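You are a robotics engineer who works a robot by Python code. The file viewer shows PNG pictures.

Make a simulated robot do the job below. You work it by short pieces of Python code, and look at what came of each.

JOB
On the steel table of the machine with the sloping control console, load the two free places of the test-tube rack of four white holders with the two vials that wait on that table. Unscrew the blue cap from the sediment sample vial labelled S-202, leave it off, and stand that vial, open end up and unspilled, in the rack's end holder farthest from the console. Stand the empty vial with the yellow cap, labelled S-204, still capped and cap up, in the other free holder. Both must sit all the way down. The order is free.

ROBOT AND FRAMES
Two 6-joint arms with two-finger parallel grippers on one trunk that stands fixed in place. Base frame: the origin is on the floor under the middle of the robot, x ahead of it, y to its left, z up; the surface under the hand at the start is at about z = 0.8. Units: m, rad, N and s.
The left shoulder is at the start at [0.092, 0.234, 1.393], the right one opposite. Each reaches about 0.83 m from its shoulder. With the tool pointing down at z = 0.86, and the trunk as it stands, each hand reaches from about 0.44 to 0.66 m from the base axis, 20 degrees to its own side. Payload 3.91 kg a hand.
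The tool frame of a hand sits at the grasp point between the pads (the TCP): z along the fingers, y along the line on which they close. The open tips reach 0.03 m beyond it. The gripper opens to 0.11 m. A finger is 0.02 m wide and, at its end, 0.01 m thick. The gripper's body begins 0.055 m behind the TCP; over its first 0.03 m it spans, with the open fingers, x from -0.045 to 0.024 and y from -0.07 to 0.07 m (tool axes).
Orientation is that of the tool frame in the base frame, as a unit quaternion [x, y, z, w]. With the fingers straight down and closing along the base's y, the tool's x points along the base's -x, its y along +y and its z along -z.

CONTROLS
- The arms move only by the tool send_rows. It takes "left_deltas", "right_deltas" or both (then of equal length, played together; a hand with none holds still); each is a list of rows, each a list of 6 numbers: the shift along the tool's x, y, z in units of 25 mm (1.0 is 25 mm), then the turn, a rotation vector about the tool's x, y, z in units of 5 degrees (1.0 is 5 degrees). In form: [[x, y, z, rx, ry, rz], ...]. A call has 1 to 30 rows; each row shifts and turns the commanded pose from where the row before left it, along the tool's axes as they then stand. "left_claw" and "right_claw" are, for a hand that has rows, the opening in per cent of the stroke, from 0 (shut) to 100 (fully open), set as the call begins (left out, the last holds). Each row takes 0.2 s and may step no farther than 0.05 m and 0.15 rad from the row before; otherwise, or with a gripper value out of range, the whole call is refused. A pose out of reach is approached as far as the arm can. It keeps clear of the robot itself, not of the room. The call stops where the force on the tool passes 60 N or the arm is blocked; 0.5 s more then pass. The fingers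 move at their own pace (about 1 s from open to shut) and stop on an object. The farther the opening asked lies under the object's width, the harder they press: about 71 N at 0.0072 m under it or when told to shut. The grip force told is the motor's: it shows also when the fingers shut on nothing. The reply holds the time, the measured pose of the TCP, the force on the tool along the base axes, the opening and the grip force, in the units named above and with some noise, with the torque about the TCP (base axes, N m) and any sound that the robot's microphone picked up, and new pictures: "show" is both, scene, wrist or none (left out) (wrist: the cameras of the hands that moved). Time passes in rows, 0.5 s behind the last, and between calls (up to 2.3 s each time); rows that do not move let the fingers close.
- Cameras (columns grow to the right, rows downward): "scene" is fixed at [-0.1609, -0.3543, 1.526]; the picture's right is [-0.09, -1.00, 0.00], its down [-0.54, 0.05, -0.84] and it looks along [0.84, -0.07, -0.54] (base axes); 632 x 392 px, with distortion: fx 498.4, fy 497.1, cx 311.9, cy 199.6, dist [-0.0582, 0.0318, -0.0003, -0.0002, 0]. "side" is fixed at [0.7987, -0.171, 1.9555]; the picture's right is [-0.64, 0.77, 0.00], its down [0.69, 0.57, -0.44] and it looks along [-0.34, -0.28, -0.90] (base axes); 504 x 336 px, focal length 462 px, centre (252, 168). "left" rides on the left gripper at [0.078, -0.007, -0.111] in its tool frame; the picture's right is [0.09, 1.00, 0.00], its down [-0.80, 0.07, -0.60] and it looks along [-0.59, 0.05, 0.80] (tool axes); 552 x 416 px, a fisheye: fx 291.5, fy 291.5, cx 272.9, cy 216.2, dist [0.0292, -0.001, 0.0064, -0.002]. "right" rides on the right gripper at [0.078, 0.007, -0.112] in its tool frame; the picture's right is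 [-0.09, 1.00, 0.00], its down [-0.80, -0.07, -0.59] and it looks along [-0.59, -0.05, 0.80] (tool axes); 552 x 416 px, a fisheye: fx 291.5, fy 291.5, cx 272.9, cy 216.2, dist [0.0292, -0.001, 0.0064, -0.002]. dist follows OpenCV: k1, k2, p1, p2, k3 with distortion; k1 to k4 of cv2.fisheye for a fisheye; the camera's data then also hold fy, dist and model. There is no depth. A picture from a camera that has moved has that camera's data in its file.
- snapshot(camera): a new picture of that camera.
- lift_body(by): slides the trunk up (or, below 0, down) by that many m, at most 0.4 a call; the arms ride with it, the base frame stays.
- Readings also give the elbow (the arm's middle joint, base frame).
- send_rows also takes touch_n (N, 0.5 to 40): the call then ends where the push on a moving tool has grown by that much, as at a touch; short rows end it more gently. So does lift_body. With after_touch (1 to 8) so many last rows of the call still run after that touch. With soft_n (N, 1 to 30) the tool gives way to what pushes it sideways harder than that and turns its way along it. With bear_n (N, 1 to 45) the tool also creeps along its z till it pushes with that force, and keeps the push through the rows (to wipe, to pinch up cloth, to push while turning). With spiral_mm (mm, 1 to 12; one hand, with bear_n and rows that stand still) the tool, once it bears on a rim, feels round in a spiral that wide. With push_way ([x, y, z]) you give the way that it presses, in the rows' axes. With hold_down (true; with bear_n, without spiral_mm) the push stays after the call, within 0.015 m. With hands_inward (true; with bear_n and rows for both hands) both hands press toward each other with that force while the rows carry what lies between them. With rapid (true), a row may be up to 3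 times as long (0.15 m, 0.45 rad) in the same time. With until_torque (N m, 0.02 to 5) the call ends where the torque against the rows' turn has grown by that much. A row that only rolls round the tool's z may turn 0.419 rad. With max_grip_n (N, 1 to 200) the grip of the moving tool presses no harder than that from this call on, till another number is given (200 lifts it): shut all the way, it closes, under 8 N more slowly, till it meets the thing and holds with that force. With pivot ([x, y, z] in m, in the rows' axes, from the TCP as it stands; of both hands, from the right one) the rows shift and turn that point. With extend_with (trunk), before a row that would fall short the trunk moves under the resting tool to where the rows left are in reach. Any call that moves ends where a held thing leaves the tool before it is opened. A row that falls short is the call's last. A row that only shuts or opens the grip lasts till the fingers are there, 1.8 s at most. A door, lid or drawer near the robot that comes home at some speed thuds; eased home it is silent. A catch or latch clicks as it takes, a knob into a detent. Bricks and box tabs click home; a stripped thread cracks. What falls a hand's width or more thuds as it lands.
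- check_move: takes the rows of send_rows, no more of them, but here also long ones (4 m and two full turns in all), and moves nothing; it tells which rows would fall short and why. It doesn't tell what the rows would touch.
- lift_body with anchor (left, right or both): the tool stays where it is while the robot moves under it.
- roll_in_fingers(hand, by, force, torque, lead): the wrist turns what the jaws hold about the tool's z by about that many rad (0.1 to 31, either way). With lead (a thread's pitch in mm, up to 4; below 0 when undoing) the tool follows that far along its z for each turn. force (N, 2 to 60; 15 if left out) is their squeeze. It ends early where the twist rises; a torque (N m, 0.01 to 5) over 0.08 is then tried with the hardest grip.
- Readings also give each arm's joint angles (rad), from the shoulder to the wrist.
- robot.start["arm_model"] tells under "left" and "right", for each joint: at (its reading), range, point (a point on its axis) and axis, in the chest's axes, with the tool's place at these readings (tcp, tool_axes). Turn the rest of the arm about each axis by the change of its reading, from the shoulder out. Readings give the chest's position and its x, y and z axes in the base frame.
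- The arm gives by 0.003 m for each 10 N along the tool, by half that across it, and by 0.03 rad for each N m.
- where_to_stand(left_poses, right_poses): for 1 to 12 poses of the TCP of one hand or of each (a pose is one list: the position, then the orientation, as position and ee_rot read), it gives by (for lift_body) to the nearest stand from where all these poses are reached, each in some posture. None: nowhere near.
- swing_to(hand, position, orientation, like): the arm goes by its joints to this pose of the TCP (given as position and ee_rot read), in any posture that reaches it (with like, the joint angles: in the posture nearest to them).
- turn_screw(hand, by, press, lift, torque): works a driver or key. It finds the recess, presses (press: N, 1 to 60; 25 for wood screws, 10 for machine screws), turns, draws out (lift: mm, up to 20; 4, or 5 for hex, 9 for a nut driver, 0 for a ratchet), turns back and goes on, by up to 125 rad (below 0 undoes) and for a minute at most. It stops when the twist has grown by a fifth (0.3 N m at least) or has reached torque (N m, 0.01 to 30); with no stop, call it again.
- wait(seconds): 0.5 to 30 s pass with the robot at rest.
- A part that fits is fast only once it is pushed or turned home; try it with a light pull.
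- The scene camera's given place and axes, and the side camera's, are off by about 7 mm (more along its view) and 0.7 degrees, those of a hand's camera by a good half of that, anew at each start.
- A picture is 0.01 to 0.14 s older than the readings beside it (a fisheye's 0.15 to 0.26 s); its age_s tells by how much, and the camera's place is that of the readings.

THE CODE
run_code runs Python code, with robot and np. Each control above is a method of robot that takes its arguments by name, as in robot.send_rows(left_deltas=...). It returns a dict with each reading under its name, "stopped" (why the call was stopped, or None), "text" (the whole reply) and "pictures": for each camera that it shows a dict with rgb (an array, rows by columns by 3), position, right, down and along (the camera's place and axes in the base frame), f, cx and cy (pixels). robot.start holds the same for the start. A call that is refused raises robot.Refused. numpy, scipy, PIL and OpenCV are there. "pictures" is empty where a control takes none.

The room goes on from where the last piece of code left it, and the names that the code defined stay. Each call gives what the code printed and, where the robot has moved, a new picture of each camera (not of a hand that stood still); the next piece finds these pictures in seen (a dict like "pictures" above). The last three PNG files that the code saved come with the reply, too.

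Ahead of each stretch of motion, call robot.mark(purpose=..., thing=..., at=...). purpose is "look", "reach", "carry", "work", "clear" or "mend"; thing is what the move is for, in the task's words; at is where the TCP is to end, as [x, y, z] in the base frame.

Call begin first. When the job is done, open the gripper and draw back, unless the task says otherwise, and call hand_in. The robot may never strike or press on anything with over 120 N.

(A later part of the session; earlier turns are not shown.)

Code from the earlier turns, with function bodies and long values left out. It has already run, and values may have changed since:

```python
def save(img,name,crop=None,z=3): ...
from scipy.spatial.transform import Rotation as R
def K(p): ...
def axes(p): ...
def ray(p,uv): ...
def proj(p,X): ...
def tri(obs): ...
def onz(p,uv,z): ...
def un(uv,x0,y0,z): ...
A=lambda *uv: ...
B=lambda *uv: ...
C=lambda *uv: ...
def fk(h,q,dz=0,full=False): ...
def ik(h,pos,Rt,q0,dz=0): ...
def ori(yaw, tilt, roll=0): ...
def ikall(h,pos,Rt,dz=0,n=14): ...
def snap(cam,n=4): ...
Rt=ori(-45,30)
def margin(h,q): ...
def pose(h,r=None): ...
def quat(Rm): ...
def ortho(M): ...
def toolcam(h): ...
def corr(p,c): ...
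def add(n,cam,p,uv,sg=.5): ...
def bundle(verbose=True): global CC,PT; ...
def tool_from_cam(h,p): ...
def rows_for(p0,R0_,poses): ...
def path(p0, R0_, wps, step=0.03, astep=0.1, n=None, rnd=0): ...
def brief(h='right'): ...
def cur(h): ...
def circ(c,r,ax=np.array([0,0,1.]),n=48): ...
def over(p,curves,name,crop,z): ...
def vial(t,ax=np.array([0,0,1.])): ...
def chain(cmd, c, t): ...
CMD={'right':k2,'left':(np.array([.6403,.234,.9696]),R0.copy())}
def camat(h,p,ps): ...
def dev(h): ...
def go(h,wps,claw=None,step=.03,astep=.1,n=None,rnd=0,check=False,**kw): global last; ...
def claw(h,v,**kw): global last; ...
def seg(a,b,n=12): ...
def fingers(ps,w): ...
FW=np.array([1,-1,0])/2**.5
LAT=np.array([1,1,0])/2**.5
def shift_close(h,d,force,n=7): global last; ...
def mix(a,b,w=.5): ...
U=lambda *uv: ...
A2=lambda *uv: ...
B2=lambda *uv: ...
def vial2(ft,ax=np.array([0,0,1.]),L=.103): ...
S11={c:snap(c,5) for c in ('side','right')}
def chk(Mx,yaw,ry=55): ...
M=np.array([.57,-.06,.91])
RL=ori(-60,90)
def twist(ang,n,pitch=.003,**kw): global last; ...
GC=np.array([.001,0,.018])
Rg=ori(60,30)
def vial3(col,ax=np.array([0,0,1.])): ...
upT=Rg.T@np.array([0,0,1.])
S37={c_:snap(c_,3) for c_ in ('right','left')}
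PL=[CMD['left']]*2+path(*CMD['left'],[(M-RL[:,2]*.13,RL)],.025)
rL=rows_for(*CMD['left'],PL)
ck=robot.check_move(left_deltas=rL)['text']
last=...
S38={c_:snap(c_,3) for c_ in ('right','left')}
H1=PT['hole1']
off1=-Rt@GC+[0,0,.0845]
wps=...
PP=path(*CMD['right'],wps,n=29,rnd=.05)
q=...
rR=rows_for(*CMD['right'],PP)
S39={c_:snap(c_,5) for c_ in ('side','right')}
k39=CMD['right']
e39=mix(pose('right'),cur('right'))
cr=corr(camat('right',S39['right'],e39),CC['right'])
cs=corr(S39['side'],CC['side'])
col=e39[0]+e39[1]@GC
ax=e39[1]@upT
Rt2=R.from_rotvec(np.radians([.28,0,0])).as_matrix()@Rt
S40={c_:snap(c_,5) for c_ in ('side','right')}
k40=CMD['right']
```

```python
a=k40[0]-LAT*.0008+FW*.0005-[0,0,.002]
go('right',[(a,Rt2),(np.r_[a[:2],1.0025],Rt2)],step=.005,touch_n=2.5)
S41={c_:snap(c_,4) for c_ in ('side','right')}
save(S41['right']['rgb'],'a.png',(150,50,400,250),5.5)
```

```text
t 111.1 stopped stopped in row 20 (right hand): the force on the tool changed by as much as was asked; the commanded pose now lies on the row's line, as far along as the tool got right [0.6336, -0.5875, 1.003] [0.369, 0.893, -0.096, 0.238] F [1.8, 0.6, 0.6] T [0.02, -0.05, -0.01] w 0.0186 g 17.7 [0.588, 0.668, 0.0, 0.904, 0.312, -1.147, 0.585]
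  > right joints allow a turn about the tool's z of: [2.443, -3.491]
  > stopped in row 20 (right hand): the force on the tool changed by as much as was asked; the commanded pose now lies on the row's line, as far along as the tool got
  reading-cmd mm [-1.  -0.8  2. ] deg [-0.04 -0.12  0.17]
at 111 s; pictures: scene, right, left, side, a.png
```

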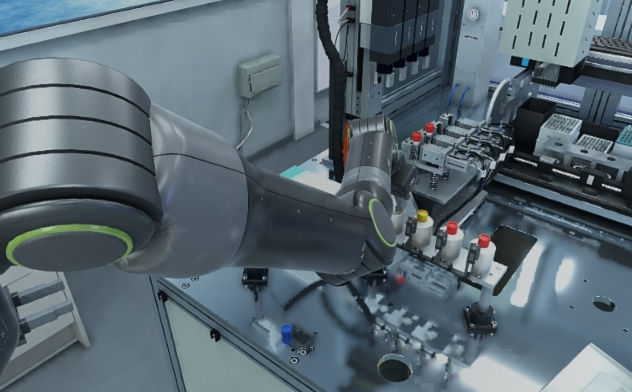

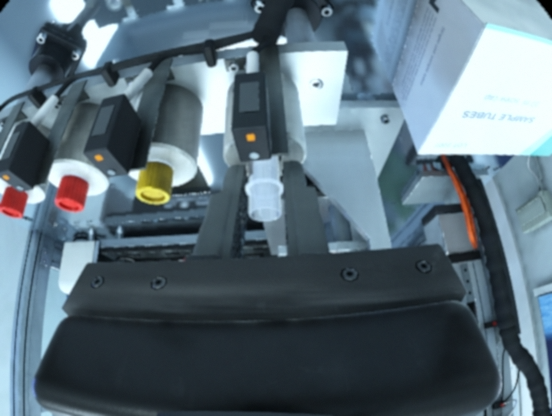

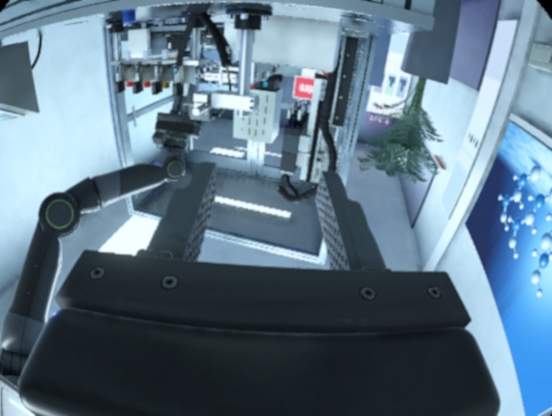

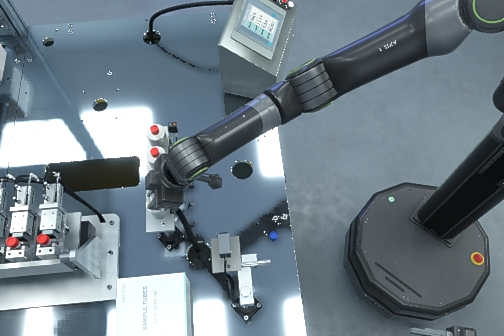

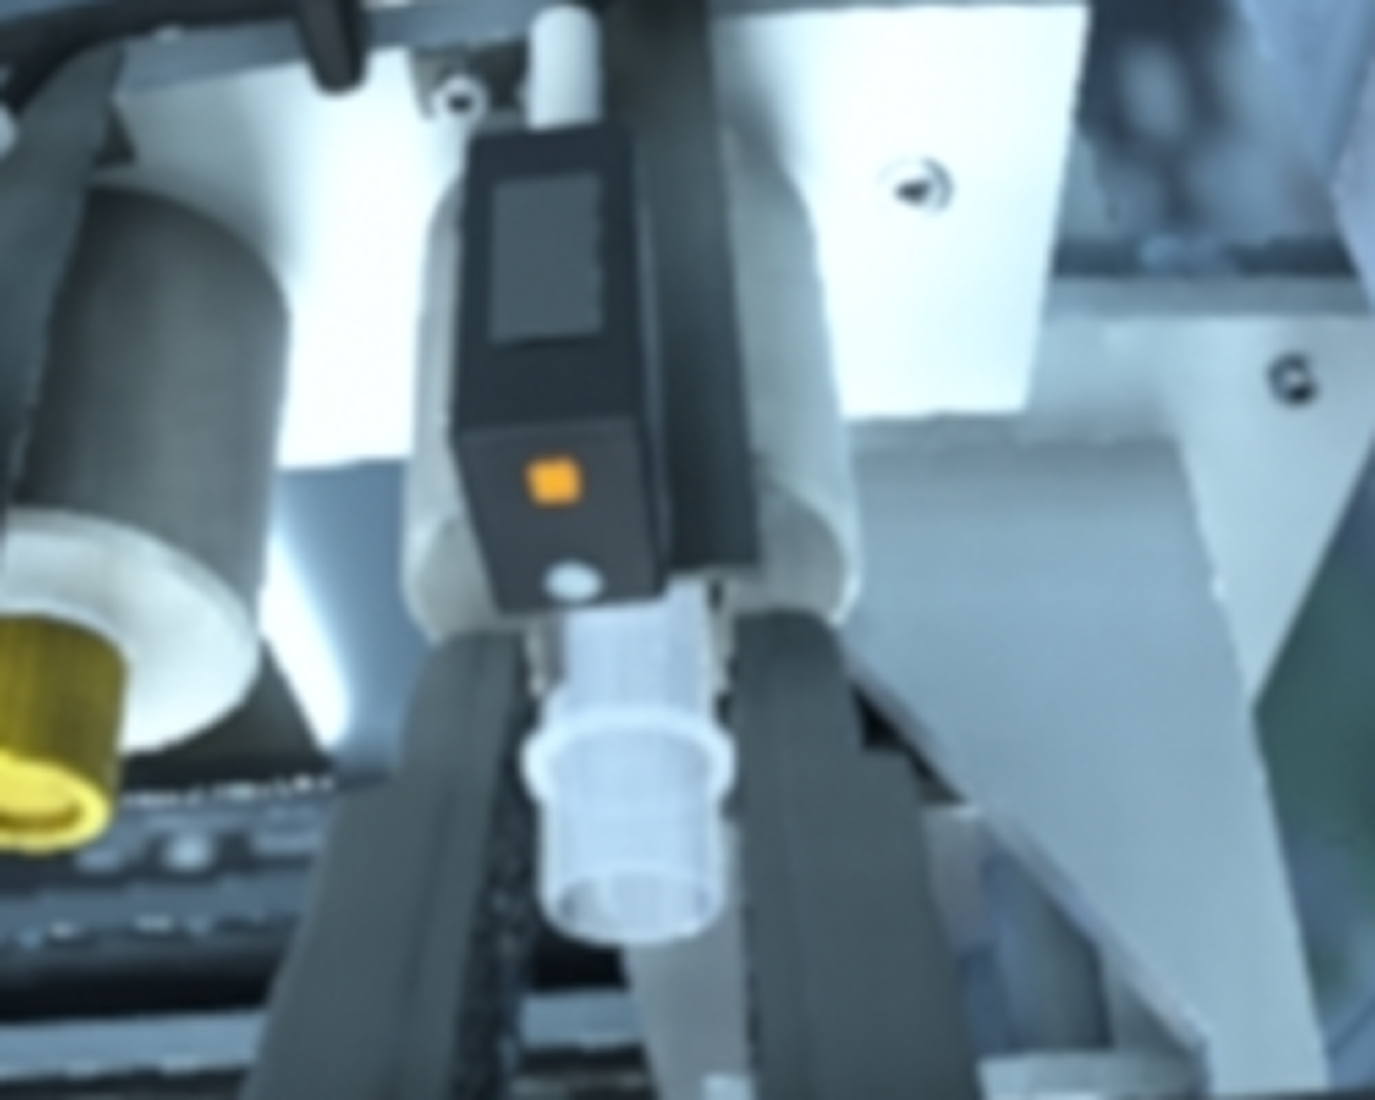

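```python
CMD['right']=(np.array([.634,-.587,1.0035]),Rt)
END=np.array([.53,-.52,1.13])
robot.mark(purpose='clear',thing='open sediment sample vial S-202',at=END.tolist())
claw('right',30)
S42={c_:snap(c_,4) for c_ in ('right',)}
e42=mix(pose('right'),cur('right'))
cr=corr(camat('right',S42['right'],e42),CC['right'])
over(cr,vial3(H1+[0,0,.001])[:2]+[circ(PT['hole2']+[0,0,.0185],.0098)],'a.png',(120,70,370,250),5.5)
```

```text
t 112.7 stopped None right [0.6362, -0.5869, 1.004] [0.369, 0.893, -0.096, 0.238] F [0.3, 0.5, -0.2] T [0.0, 0.02, 0.06] w 0.0327 g 0.1 [0.593, 0.667, 0.0, 0.897, 0.312, -1.148, 0.583]
  > right joints allow a turn about the tool's z of: [2.443, -3.491]
  reading-cmd mm [ 0.6 -0.2 -0.2] deg [ 0.33 -0.09  0.26]
at 113 s; pictures: scene, right, left, side, a.png
```

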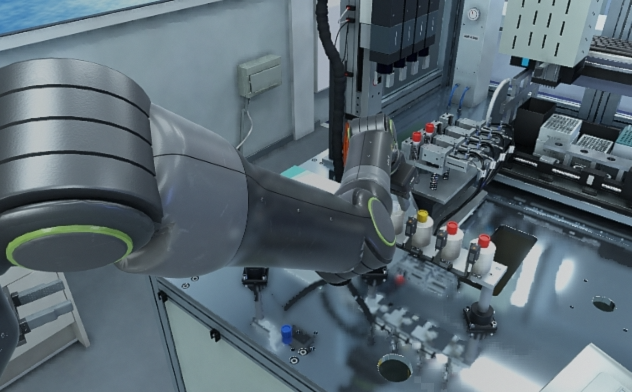

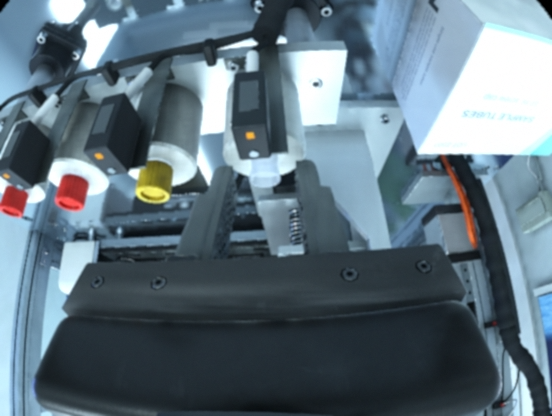

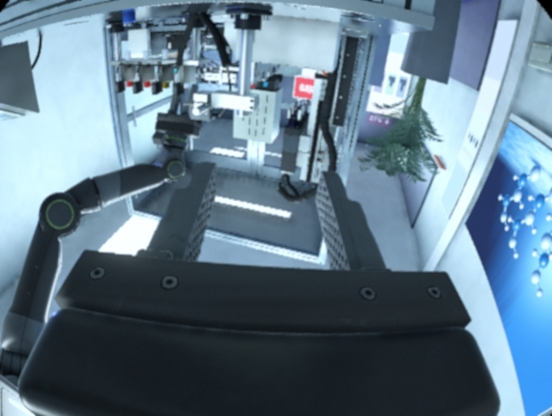

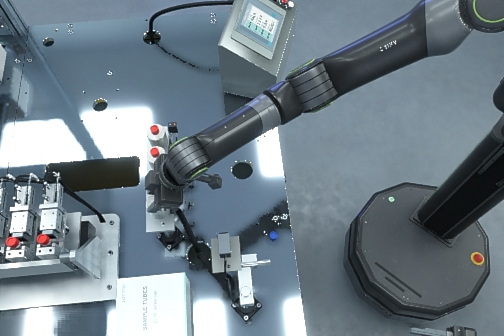

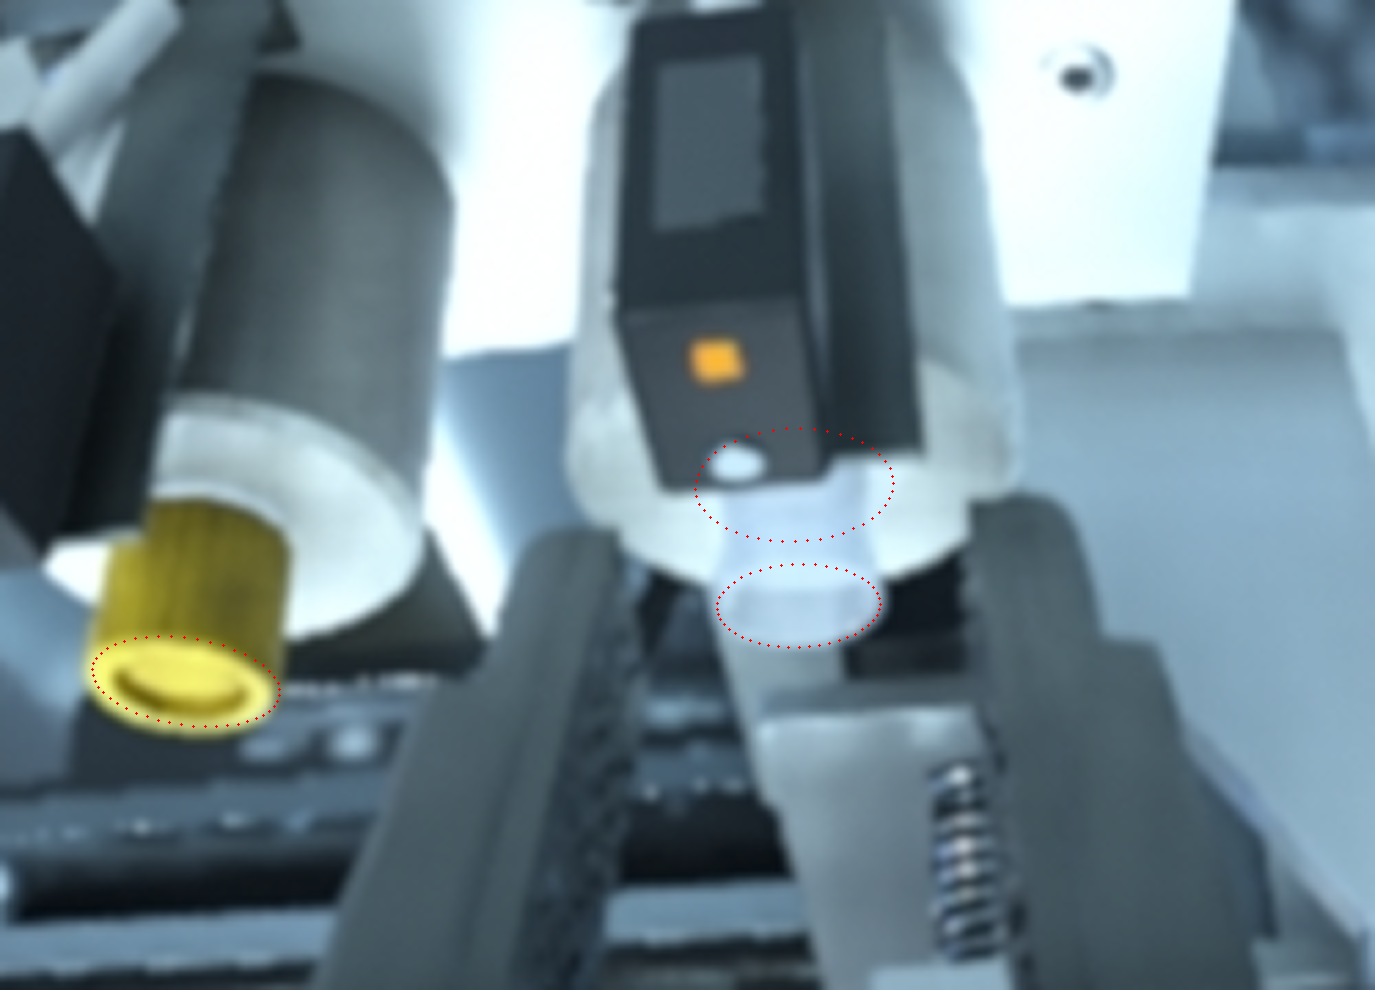

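```python
c=CMD['right'][0];END=np.array([.53,-.49,1.12])
robot.mark(purpose='clear',thing='open sediment sample vial S-202',at=END.tolist())
go('right',[(c+[0,0,.07]-FW*.015,Rt),(END,Rt)],claw=55,step=.028,rnd=.03)
S43={c_:snap(c_,5) for c_ in ('scene','side','right','left')}
save(S43['right']['rgb'],'a.png',(80,60,360,220),5)
save(S43['side']['rgb'],'b.png',(120,0,320,270),4.5)
save(S43['left']['rgb'][::-1,::-1].copy(),'c.png',(352,306,462,416),10)
```

```text
t 115.8 stopped None right [0.5318, -0.4907, 1.1211] [0.37, 0.893, -0.098, 0.237] F [1.1, 0.5, -0.2] T [0.01, -0.02, 0.0] w 0.061 g 0.1 [0.333, 0.794, 0.0, 1.801, 0.424, -1.749, 0.904]
  > right joints allow a turn about the tool's z of: [2.094, -3.84]
  reading-cmd mm [ 2.9 -1.4  1.5] deg [0.06 0.06 0.23]
at 116 s; pictures: scene, right, left, side, a.png, b.png, c.png
```

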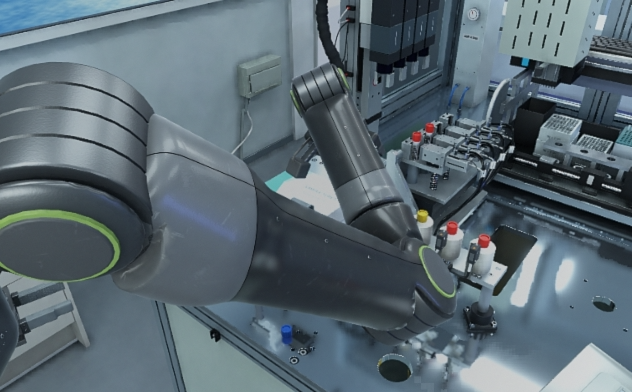

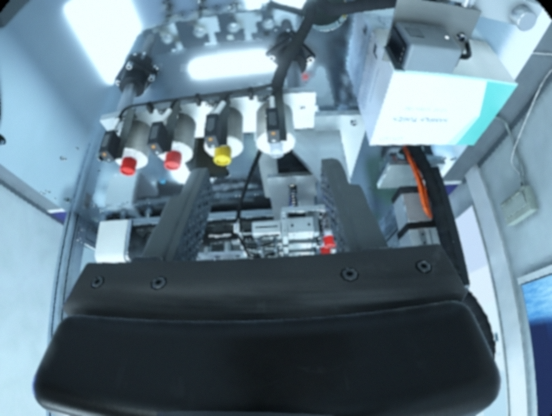

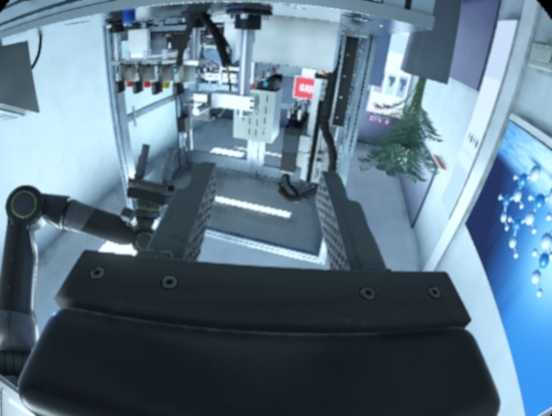

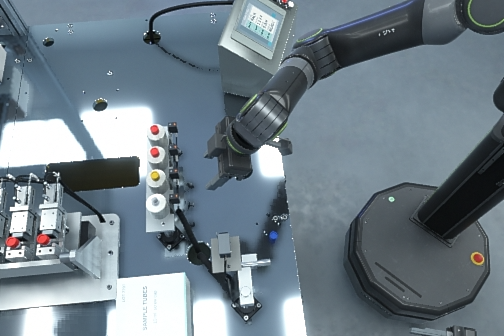

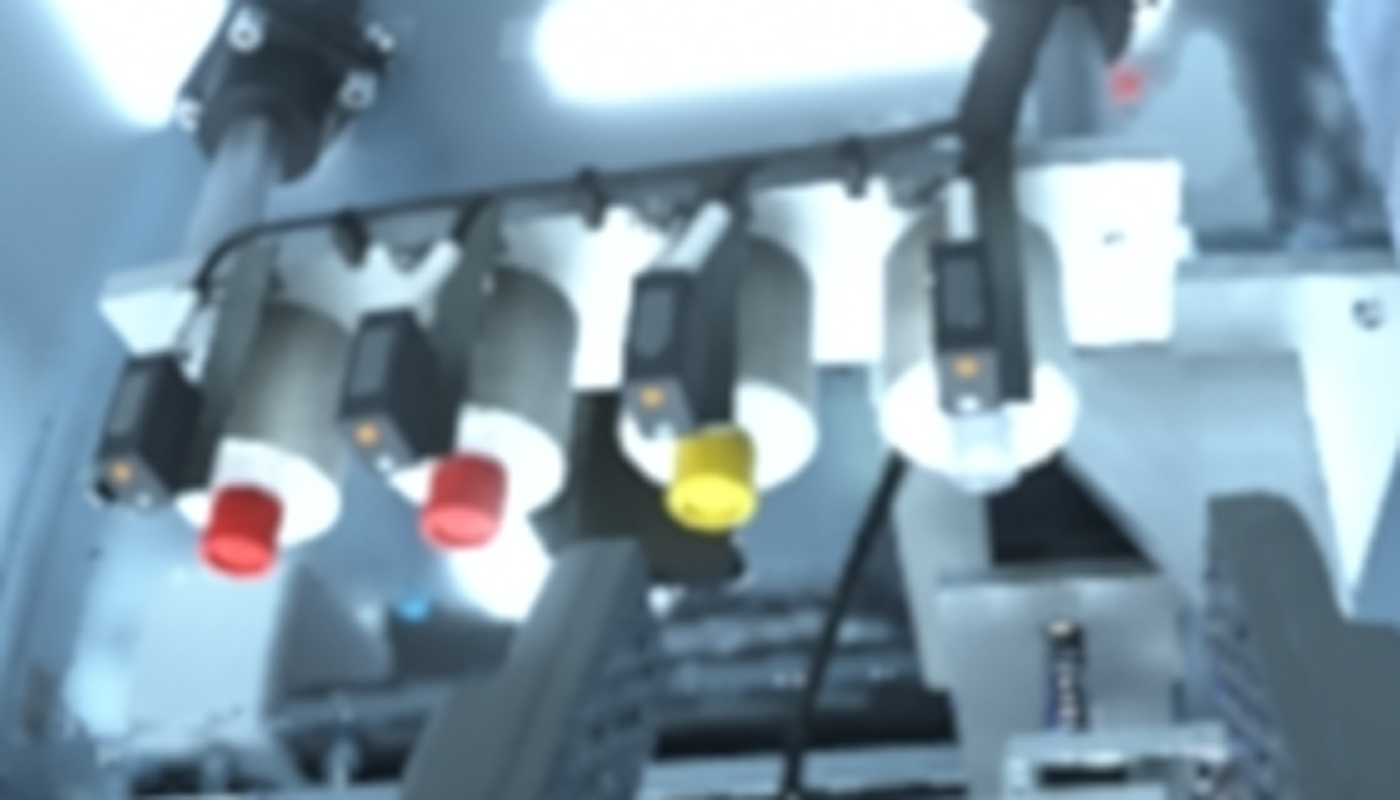

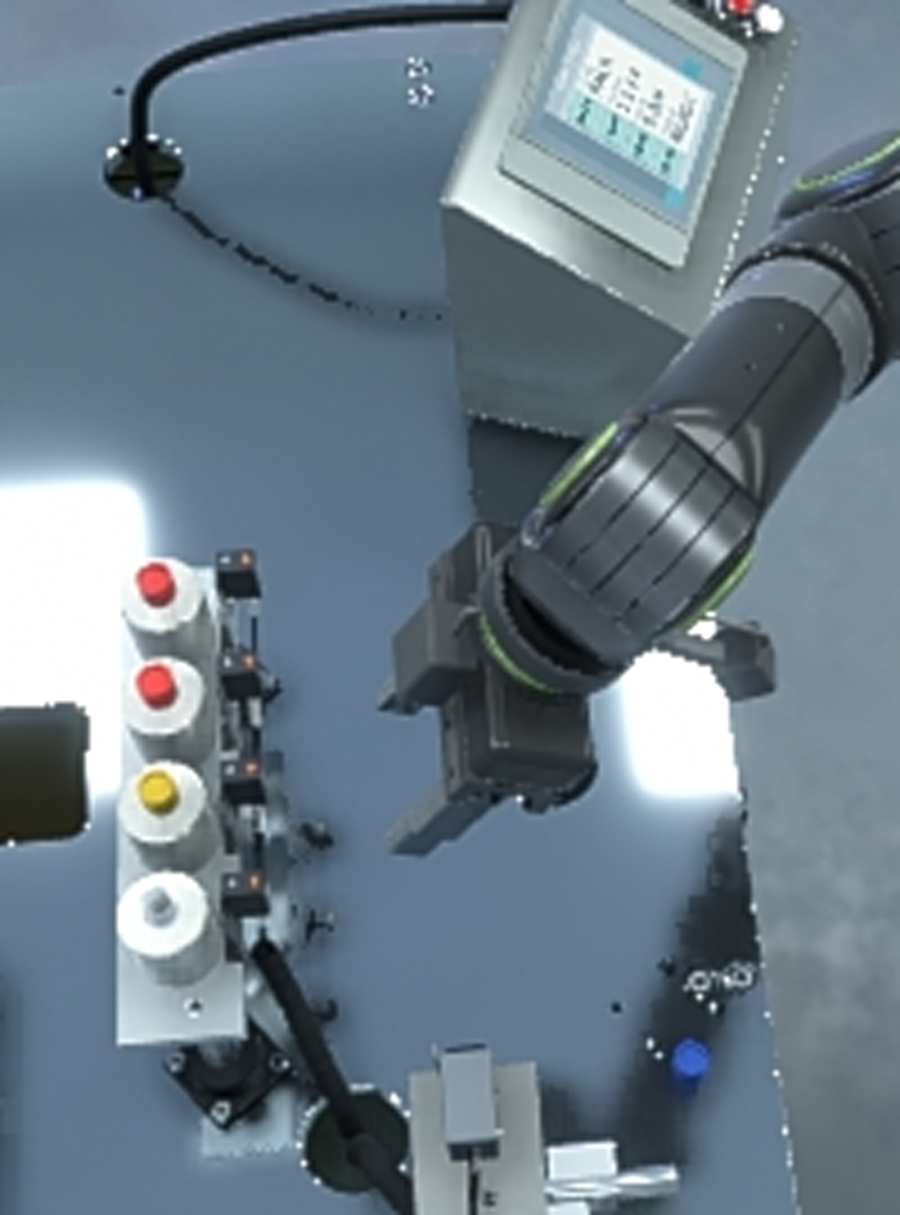

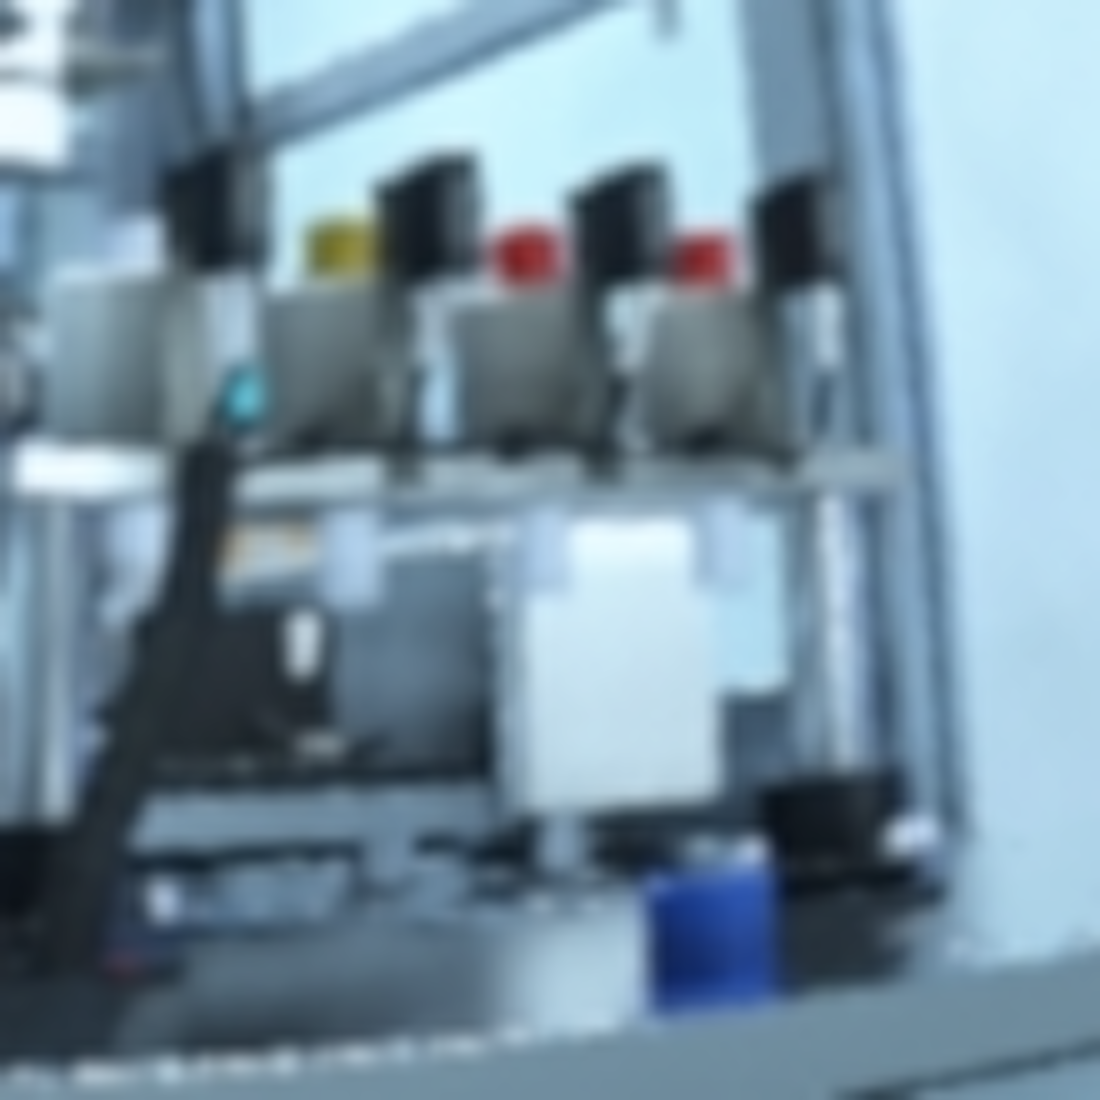

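Request:
hand_in()

```text
Handed in.
```

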